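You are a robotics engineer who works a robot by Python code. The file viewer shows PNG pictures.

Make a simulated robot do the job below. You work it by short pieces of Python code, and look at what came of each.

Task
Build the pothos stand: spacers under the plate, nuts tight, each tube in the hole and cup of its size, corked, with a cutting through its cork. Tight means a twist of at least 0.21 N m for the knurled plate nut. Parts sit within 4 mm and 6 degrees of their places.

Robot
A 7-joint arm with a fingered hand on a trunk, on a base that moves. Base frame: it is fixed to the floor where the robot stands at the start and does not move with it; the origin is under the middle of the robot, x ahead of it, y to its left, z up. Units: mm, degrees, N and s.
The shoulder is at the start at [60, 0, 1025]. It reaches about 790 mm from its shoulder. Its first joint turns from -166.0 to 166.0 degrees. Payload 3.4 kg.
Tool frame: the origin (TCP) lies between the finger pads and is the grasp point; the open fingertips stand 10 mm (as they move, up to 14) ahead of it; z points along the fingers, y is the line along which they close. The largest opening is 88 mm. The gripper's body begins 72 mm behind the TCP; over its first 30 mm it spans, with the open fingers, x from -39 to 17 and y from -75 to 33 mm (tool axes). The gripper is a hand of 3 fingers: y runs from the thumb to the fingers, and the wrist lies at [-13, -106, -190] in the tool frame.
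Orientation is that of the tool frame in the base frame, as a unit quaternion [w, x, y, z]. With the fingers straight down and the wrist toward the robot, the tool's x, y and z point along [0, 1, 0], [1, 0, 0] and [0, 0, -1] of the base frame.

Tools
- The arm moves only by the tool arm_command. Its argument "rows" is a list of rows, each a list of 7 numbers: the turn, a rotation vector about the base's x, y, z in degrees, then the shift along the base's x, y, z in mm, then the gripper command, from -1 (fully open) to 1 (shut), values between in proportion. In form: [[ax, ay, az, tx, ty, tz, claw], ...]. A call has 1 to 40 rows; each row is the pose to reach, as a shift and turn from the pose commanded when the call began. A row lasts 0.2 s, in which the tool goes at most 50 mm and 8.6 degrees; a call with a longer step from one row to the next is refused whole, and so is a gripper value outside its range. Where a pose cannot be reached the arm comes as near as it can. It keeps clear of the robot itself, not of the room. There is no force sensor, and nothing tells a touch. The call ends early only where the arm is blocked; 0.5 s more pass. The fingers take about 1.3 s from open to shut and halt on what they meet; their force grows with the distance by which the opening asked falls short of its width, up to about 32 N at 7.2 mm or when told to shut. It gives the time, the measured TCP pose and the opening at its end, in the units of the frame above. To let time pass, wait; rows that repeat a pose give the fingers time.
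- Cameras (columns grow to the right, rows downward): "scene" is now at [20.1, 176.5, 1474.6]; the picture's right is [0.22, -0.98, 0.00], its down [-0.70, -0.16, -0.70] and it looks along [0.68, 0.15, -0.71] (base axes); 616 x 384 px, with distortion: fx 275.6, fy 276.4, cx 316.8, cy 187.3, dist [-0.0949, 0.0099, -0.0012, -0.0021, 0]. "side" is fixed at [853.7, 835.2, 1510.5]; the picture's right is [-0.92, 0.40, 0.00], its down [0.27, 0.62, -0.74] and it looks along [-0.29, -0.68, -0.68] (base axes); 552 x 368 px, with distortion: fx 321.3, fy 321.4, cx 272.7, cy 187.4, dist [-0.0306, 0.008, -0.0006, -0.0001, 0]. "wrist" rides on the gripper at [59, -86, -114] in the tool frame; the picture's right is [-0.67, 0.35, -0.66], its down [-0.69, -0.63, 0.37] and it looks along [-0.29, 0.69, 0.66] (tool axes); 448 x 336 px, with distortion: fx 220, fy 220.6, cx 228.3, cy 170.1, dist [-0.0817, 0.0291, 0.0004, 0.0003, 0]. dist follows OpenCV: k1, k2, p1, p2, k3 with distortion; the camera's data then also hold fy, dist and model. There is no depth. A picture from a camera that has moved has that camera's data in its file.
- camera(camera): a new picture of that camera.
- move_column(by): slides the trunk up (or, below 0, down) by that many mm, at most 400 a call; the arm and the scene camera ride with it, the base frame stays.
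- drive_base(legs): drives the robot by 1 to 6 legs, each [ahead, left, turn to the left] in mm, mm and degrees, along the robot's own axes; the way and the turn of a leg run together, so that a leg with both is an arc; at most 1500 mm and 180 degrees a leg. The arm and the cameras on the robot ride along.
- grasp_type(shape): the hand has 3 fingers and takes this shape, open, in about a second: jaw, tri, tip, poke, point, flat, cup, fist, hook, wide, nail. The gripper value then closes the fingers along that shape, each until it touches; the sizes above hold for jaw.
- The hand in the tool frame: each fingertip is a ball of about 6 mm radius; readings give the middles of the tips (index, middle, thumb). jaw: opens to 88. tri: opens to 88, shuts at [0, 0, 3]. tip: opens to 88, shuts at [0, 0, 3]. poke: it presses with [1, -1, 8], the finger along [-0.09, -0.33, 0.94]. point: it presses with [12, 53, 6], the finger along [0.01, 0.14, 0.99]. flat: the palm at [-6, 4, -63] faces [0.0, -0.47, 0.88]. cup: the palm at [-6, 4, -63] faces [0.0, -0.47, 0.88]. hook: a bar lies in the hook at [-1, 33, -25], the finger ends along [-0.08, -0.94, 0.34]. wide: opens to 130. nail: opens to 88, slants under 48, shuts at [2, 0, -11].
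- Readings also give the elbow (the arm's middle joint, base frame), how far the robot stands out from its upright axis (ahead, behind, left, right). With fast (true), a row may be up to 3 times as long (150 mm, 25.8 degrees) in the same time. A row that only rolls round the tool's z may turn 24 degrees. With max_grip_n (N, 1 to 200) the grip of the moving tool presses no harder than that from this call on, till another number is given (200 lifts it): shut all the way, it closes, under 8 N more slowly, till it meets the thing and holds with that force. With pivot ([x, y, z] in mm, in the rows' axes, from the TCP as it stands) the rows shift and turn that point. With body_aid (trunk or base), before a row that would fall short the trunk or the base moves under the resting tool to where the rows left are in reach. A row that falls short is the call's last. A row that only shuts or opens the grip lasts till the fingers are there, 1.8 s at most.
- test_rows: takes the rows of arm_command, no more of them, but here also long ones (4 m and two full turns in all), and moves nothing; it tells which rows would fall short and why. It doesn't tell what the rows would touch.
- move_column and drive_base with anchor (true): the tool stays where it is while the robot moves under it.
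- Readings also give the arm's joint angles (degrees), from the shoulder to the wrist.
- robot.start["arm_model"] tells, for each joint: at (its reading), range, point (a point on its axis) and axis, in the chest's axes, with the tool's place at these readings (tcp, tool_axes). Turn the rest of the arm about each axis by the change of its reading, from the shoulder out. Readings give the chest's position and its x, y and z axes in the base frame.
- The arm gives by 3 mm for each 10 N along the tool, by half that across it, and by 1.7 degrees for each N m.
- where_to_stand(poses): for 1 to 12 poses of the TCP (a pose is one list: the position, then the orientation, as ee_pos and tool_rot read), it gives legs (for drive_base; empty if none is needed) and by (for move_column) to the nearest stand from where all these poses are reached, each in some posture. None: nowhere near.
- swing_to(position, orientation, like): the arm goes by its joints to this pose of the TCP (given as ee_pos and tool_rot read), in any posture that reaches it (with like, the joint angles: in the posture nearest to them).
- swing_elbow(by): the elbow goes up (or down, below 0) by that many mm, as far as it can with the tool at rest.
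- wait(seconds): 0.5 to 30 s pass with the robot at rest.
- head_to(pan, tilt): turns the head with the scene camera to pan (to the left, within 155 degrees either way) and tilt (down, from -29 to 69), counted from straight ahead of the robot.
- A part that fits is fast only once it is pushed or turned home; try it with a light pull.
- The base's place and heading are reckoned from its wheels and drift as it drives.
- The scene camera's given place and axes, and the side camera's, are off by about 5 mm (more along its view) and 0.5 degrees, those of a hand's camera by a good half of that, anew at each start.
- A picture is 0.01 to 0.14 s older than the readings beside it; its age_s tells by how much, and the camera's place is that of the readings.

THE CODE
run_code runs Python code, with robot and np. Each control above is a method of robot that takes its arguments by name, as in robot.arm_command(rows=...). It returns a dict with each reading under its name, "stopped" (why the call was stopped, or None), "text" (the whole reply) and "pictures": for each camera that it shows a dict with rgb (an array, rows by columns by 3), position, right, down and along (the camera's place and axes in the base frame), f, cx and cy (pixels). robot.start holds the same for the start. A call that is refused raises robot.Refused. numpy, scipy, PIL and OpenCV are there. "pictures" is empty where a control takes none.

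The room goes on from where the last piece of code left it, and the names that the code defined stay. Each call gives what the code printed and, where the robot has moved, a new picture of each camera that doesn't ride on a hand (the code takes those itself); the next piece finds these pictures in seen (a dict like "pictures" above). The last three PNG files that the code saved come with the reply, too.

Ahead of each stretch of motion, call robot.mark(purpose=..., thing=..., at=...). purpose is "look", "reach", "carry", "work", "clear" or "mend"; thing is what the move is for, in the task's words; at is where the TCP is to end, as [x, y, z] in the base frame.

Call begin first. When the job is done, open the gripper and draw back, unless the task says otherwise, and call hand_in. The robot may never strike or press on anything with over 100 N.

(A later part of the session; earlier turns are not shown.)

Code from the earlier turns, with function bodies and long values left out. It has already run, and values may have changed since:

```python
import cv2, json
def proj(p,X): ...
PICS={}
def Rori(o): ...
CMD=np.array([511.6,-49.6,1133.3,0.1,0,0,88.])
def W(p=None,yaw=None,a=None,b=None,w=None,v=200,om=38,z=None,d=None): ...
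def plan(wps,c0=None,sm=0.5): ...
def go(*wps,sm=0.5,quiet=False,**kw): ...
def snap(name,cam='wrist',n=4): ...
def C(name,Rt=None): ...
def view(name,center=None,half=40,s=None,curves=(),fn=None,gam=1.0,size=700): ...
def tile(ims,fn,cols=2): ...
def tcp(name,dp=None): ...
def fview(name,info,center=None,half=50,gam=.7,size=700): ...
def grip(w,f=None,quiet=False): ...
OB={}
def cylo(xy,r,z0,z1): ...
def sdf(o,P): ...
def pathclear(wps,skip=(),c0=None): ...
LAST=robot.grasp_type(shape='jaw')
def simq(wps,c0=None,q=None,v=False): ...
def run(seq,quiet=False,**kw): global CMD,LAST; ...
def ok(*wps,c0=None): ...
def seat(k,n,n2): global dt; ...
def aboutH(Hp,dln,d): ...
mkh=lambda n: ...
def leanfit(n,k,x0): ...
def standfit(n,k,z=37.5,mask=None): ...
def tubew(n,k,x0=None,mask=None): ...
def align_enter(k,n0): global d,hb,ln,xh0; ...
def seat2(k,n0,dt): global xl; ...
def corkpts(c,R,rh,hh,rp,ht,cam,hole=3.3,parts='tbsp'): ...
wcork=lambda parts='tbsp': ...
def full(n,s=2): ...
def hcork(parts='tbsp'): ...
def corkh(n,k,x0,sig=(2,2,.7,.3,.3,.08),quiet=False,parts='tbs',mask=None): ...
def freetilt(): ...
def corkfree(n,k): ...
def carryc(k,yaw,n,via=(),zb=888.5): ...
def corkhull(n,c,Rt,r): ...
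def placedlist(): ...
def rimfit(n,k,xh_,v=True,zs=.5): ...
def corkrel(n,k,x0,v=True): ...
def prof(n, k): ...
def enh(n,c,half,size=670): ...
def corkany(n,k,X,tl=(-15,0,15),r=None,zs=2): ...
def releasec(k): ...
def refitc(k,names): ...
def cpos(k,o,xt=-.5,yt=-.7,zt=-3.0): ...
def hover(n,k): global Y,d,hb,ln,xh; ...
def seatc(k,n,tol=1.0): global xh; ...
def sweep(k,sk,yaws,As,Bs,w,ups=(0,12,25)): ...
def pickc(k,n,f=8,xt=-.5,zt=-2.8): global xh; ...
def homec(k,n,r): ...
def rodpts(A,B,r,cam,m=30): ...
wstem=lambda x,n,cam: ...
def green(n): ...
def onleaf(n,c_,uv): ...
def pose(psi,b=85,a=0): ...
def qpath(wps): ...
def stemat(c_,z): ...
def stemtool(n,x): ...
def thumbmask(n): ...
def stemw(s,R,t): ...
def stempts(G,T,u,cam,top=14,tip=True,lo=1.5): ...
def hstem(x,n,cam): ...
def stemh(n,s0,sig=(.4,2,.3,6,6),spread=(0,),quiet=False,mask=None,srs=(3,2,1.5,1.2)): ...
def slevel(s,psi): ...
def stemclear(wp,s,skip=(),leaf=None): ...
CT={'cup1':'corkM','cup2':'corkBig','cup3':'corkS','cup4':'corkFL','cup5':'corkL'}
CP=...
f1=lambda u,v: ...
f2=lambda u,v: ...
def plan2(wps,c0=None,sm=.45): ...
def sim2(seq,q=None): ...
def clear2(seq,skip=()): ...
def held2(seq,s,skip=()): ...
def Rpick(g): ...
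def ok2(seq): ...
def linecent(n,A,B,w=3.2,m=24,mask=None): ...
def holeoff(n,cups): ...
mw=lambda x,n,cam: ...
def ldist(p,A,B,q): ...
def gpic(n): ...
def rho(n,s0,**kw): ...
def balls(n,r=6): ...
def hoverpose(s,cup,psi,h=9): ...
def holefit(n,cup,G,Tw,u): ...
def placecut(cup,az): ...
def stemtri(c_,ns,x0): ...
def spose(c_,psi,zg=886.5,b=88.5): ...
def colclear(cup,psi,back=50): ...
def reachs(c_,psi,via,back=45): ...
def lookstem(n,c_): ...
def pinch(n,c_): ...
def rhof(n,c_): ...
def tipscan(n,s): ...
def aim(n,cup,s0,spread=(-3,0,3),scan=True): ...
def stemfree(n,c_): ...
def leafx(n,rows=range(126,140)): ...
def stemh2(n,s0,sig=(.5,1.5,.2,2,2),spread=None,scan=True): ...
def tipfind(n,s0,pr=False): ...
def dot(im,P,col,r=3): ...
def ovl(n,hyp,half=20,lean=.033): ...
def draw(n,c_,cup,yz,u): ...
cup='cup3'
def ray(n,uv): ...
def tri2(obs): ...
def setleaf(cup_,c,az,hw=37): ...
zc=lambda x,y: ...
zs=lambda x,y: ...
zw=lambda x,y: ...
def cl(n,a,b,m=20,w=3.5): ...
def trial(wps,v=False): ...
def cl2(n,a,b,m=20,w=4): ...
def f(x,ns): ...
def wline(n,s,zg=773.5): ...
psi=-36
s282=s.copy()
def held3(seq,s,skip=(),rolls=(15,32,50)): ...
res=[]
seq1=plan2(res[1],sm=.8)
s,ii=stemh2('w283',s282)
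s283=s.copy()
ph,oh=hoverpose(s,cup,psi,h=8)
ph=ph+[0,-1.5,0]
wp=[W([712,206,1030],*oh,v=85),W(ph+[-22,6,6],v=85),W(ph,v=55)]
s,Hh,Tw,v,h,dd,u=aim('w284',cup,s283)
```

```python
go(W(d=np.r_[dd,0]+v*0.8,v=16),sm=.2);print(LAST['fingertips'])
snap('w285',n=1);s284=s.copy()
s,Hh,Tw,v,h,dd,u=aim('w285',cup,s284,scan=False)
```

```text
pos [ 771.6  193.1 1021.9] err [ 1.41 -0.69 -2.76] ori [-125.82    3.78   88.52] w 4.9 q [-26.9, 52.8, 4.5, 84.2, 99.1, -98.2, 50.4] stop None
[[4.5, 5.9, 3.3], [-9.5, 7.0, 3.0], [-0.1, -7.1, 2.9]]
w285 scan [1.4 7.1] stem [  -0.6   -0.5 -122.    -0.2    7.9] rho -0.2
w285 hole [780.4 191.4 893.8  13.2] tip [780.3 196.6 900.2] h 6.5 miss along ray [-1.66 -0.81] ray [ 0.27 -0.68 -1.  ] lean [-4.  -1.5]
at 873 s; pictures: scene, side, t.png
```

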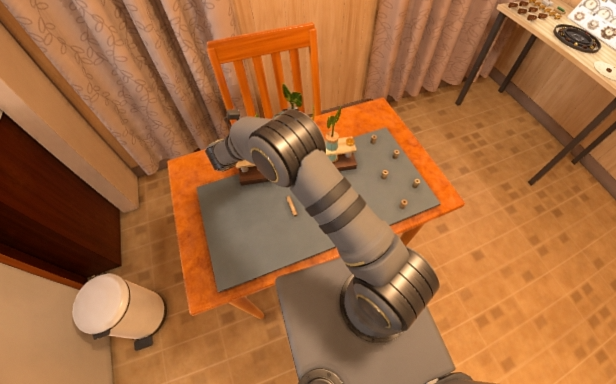

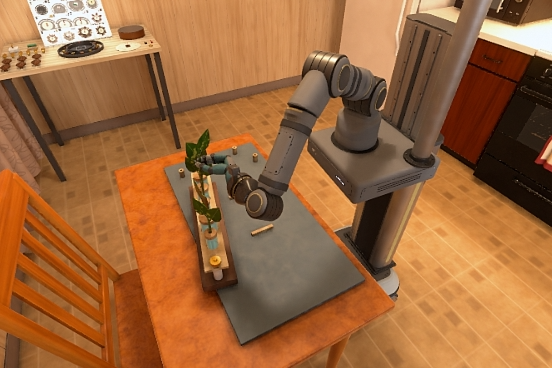

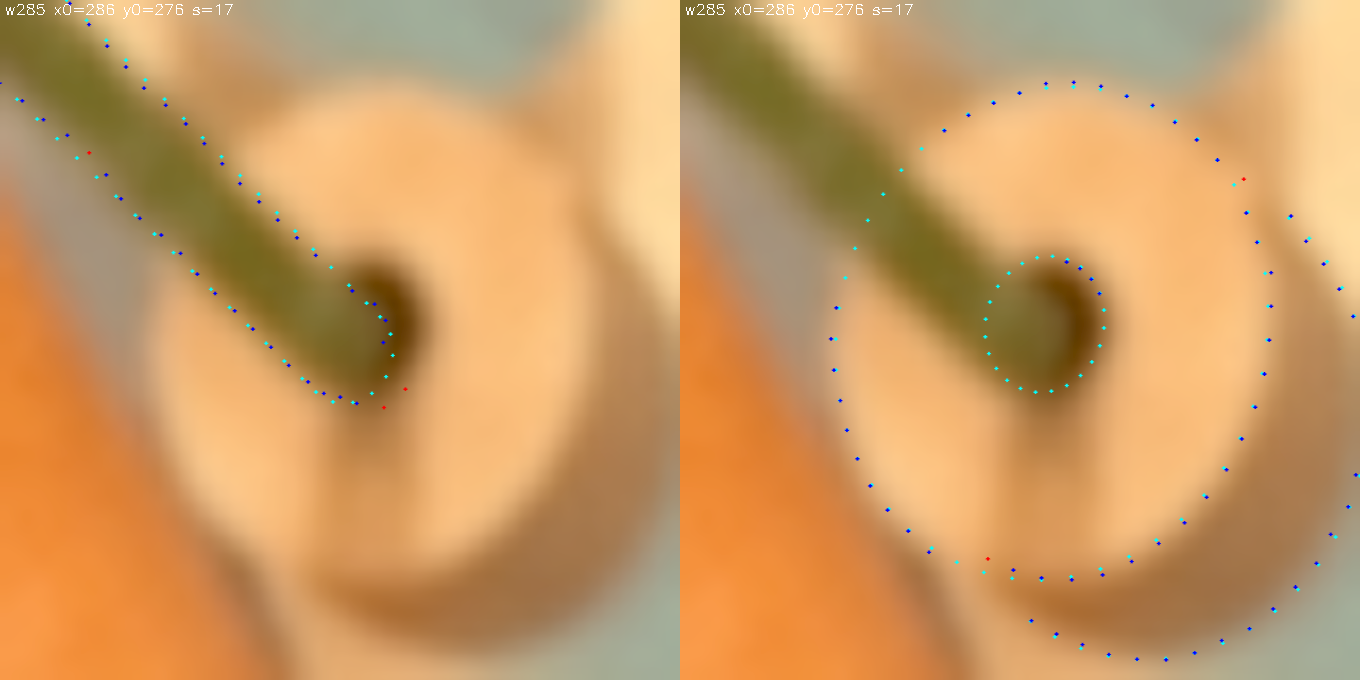

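```python
go(W(d=[-2.2,-1.0,0],v=10),W(d=v*3.8,v=11),W(d=[0,0,-5],v=11),sm=.2);print(LAST['fingertips'])
snap('w286',n=1);s285=s.copy()
s9,ii=stemh('w286',s285,sig=(.5,1.5,.2,1.5,1.5),srs=(2,1.5,1.2));G,Tw,u=stemw(s9,*tcp('w286'));x,ih=holefit('w286',cup,G,Tw,u);print(G,Tw,x[:3],np.degrees(u[:2]))
tile([view('w286',proj(C('w286'),x[:3])[0],20,size=700),fview('w286',ii,x[:3],20)],'t.png')
```

```text
pos [ 769.9  189.3 1013.9] err [ 0.87 -0.89 -1.96] ori [-125.82    3.78   88.52] w 4.9 q [-26.8, 53.5, 4.4, 84.6, 99.1, -97.9, 51.5] stop None
[[4.5, 5.9, 3.3], [-9.5, 7.0, 3.0], [-0.1, -7.1, 2.9]]
w286 stem in tool [  -0.6   -0.5 -122.     1.4   10.3] score 78/80
[ 769.69  190.46 1014.51] [779.41 190.97 892.43] [780.27 190.91 893.83] [-4.55 -0.24]
at 875 s; pictures: scene, side, t.png
```

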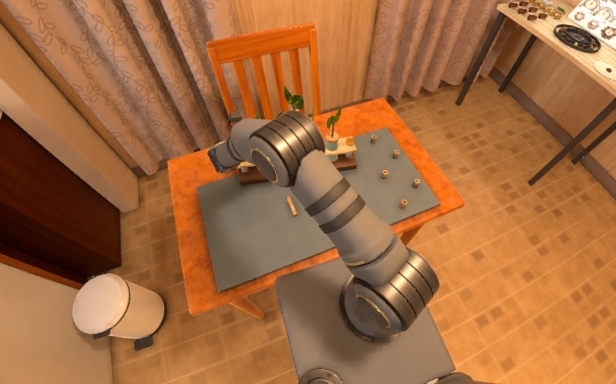

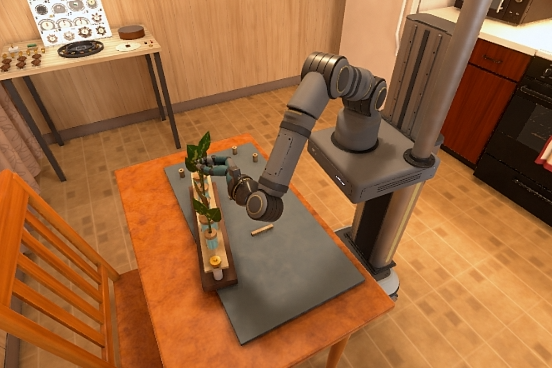

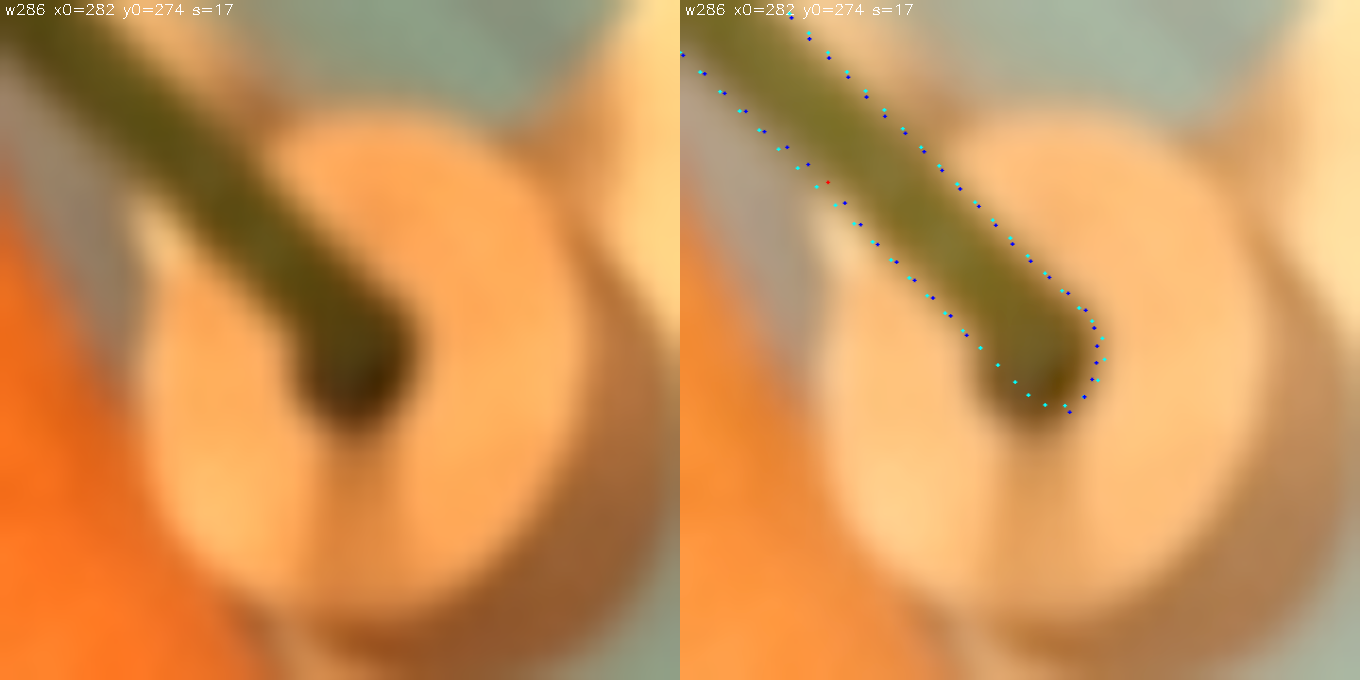

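```python
w_=aboutH(np.r_[778.3,193.6,890],[4.0,1.5],np.array([0,0,-16.]));w_['v']=25;p1=w_['p']
zend=794.1+2.0+124.3;print(zend)
wp=[w_,W([p1[0],p1[1],zend+14],v=55),W([p1[0],p1[1],zend],v=25)]
print(w_,pathclear(wp,skip=(CT[cup]+'in',)),pathclear(wp),held3(plan(wp),s9,skip=[k for k in OB if not k.startswith('cup')],rolls=(32,)),ok(*wp))
if pathclear(wp)[0][0]>3:
    go(*wp,sm=.3);print(LAST['fingertips'])
    snap('w287',n=2)
    tile([cv2.resize(PICS['w287']['rgb'],None,fx=2.5,fy=2.5,interpolation=cv2.INTER_CUBIC)],'t.png',cols=1)
```

```text
920.4
{'p': array([ 777.83,  193.49, 1000.25]), 'yaw': np.float64(-126.0), 'a': np.float64(0.21408428473468294), 'b': np.float64(85.7475752758556), 'w': None, 'v': 25, 'om': 8, 'z': None, 'd': None} ((4.9, 'cup1l', 15), array([ 778.,  193.,  931., -126.,    0.,   86.,    2.])) ((4.9, 'cup1l', 15), array([ 778.,  193.,  931., -126.,    0.,   86.,    2.])) (9.6, 'cup2l', array([778., 193., 920.])) True
pos [778.9 192.8 919.1] err [ 1.07 -0.69 -1.3 ] ori [-125.78    0.37   85.88] w 4.6 q [-26.9, 70.7, 4.2, 72.3, 98.6, -96.8, 52.0] stop None
[[4.5, 5.9, 3.3], [-9.5, 7.0, 3.0], [-0.1, -7.1, 2.9]]
at 878 s; pictures: scene, side, t.png
```

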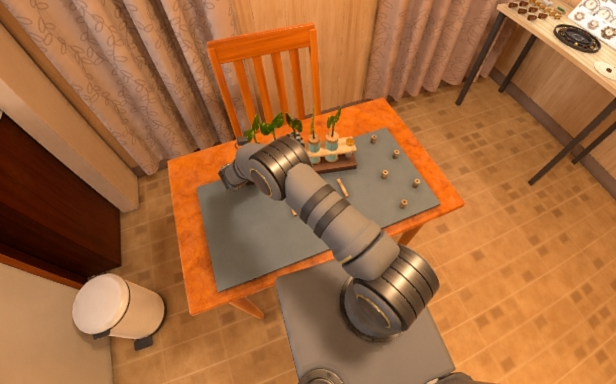

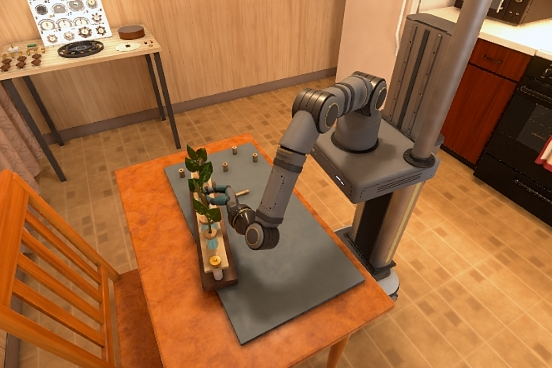

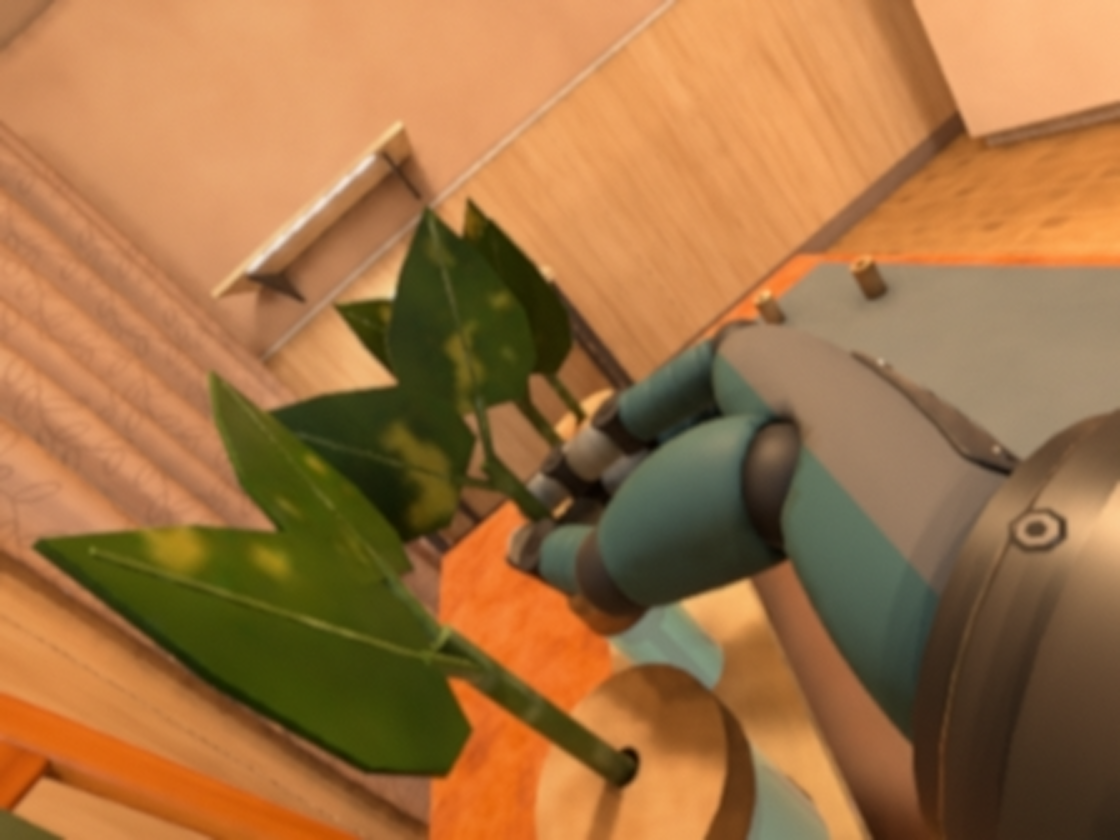

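```python
setleaf('cup3',[778,194],22);OB['cup3s']=cylo(np.r_[778.3,193.6,893.7],4,894,940)
zt0=Rori(CMD[3:6])[:,2];zh=np.r_[zt0[:2],0];zh/=np.linalg.norm(zh);c0=CMD.copy();c0[6]=17
wp=[W(CMD[:3]-zh*55,w=19,v=90),W(CMD[:3]-zh*90+[-5,-5,4],w=30,v=130),W([640,235,945],w=88,v=150)]
print(pathclear(wp,c0=c0,skip=('cup3s',)),pathclear(wp[1:],c0=plan(wp[:1],c0)[-1]),simq(wp),ok(*wp))
for k in('cup1l','cup2l','cup3l','cup4l','cup4s','corkBigin'):print(k,pathclear(wp,c0=c0,skip=[q for q in OB if q!=k])[0])
```

```text
((-1.7, 'cup3l', 1), array([ 777.,  194.,  920., -126.,    0.,   86.,   17.])) ((25.9, 'corkBigin', 6), array([ 732.,  226.,  921., -126.,    0.,   86.,   19.])) (array([ -34.,   55.,   13.,  102.,  110., -105.,   70.]), 19, np.float64(0.0)) True
cup1l (6.0, 'cup1l', 15)
cup2l (9.3, 'cup2l', 7)
cup3l (-1.7, 'cup3l', 1)
cup4l (20.0, 'cup4l', 1)
cup4s (31.0, 'cup4s', 2)
corkBigin (18.2, 'corkBigin', 8)
at 878 s; pictures: scene, side
```

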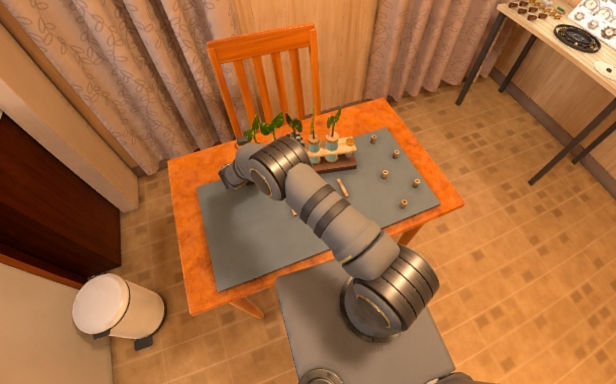

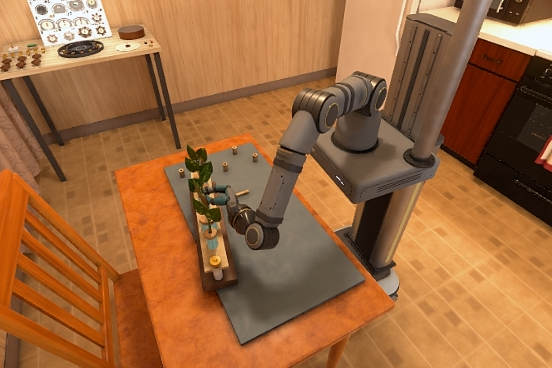

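```python
robot.mark(purpose='clear',thing='cutting',at=[640.,235.,945.])
grip(17)
go(*wp,sm=.45)
snap('w288',n=8);snap('sc288','scene',n=16);snap('sd288','side',n=16)
tile([cv2.resize(PICS['w288']['rgb'],None,fx=3,fy=3,interpolation=cv2.INTER_CUBIC)],'t.png',cols=1)
tile([view('sc288',proj(C('sc288'),[780,190,880])[0],72,gam=.85,size=870),view('sd288',proj(C('sd288'),[780,210,870])[0],72,gam=.85,size=870)],'t2.png')
```

```text
grip 17.7 [[5.5, 14.4, 3.7], [-9.3, 13.5, 2.9], [-0.1, -14.2, 1.9]]
pos [641.9 235.2 943.6] err [ 1.9  0.2 -1.4] ori [-125.78    0.37   85.88] w 82.1 q [-38.3, 55.2, 7.9, 101.9, 112.8, -101.7, 69.2] stop None
at 882 s; pictures: scene, side, t.png, t2.png
```

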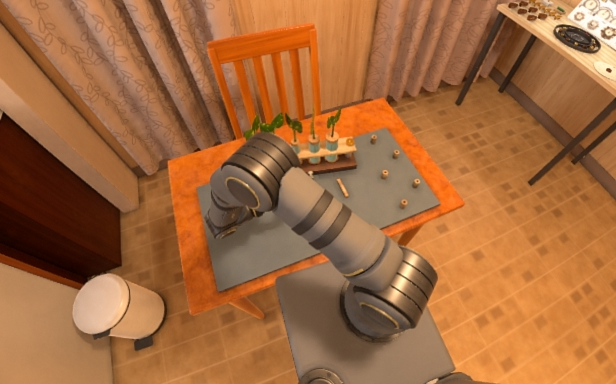

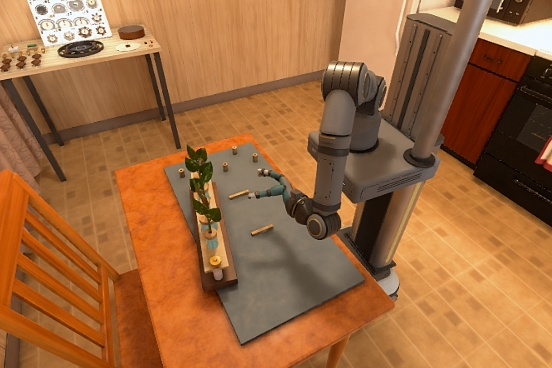

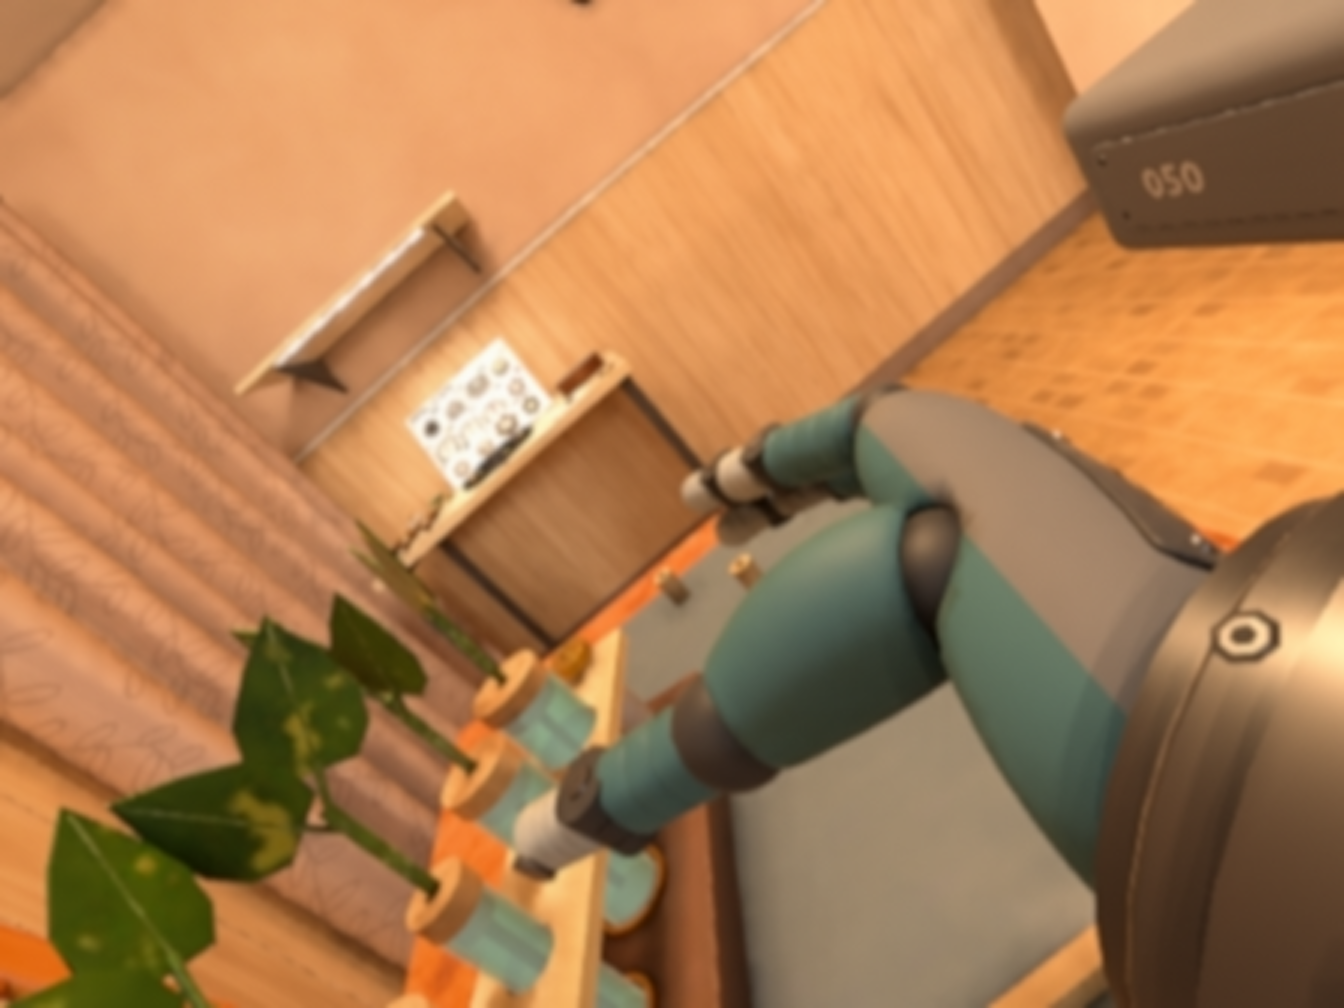

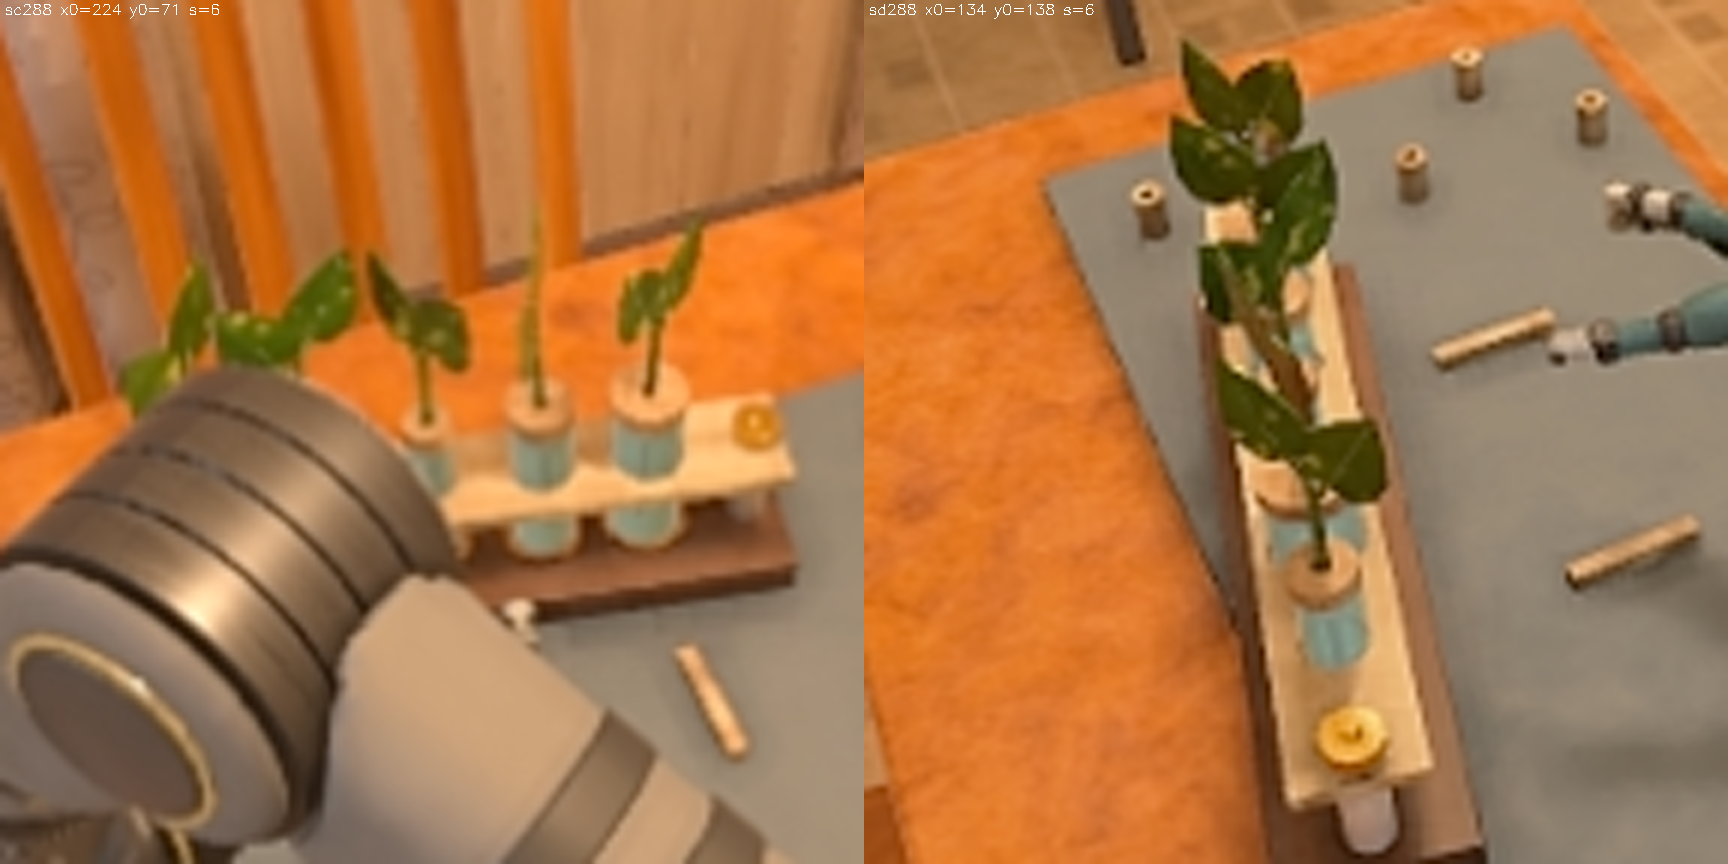

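```python
a=lambda x,y:(224+x/6-.5,71+y/6-.5);b=lambda x,y:(134+(x-864)/6-.5,138+y/6-.5);w=lambda x,y:(x/3-.5,y/3-.5);w7=lambda x,y:(x/2.5-.5,y/2.5-.5)
zc5=lambda x,y:(235+x/7-.5,74+y/7-.5);zs5=lambda x,y:(142+(x-840)/7-.5,132+y/7-.5)
TP={'cup1':([('sc288',a(199,256)),('sd288',b(1218,358))],[('sc265',zc5(68,398)),('sd265',zs5(1380,530))]),
'cup2':([('sc288',a(347,248)),('w288',w(62,808)),('w287',w7(214,372))],[('sc288',a(217,314)),('w287',w7(35,541))]),
'cup3':([('sc288',a(452,298)),('w288',w(268,616)),('sd288',b(1322,141))],[('sc288',a(369,251)),('w288',w(110,807))]),
'cup4':([('sc288',a(538,195)),('w288',w(231,633)),('sd288',b(1171,115))],[('sc288',a(530,300)),('w288',w(335,593))]),
'cup5':([('sc288',a(700,218)),('sd288',b(1184,38))],[('sc288',a(645,270)),('sd288',b(1288,58))])}
for k,(t1,t2) in TP.items():
    P1,e1=tri2(t1);P2,e2_=tri2(t2);m=(P1+P2)/2;d=m-CP[k];print(k,P1,P2,'span %.0f'%np.linalg.norm((P1-P2)[:2]),'lean %.1f deg'%np.degrees(np.arctan2(np.linalg.norm(d[:2]),d[2])),'resid',np.abs(np.vstack(e1+e2_)).max())
print('holes',tri2([('sc288',a(427,420)),('w288',w(433,888))])[0],tri2([('sc288',a(541,402)),('w288',w(471,767))])[0],tri2([('sc288',a(650,392)),('w288',w(503,680))])[0],tri2([('sc265',zc5(156,503)),('sd288',b(1322,567))])[0])
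print({k:np.round(v_,1) for k,v_ in CP.items()})
tile([view('w288',[160,262],62,gam=.8,size=870),view('sd288',[212,255],40,gam=.8,size=870)],'t.png')
```

```text
cup1 [813.9 284.6 998.5] [767.5 328.4 989.9] span 64 lean 2.1 deg resid 0.8
cup2 [ 796.8  219.9 1001.8] [783.7 284.1 992.2] span 66 lean 2.5 deg resid 8.1
cup3 [ 744.1  181.7 1004.6] [800.4 209.6 993.1] span 63 lean 2.9 deg resid 3.1
cup4 [ 798.6  128.6 1003.2] [745.8 146.8 991.3] span 56 lean 1.0 deg resid 1.3
cup5 [778.1  53.8 988. ] [740.4  96.4 996.8] span 57 lean 3.5 deg resid 1.2
holes [775.3 195.3 899. ] [770.6 137.1 898. ] [760.6  82.3 898. ] [794.4 307.5 892.7]
{'cup1': array([793.7, 308.7, 893.7]), 'cup2': array([785.8, 253. , 893.7]), 'cup3': array([777.3, 194.2, 893.7]), 'cup4': array([770.5, 137.2, 893.7]), 'cup5': array([762.8,  80. , 893.7])}
at 882 s; pictures: t.png
```

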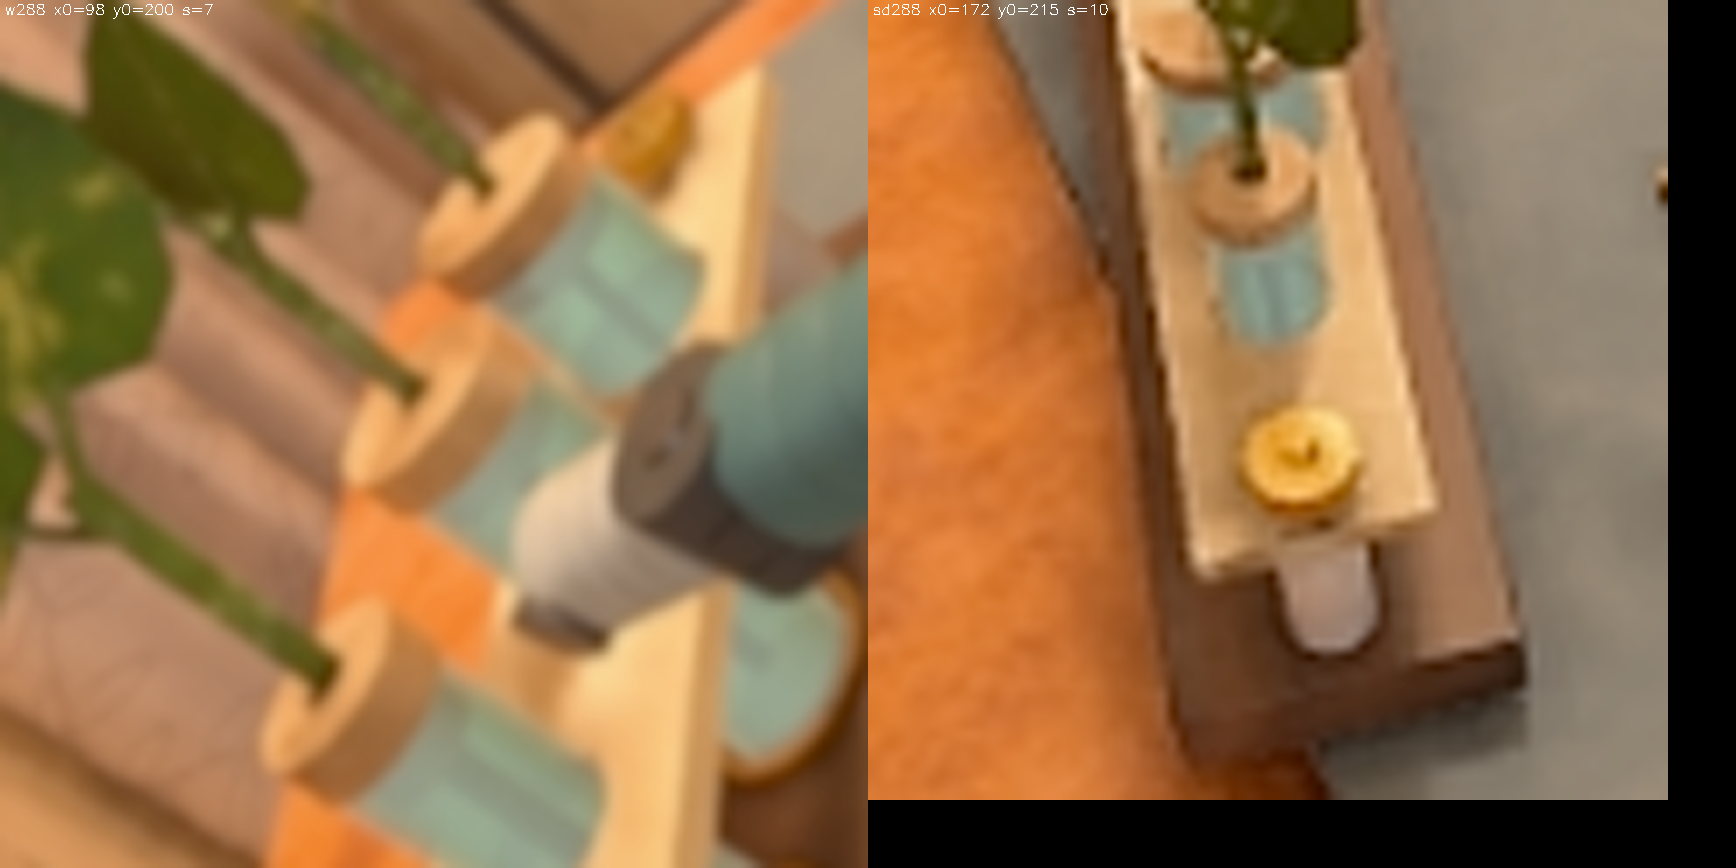

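Request:
hand_in()

```text
Handed in.
```

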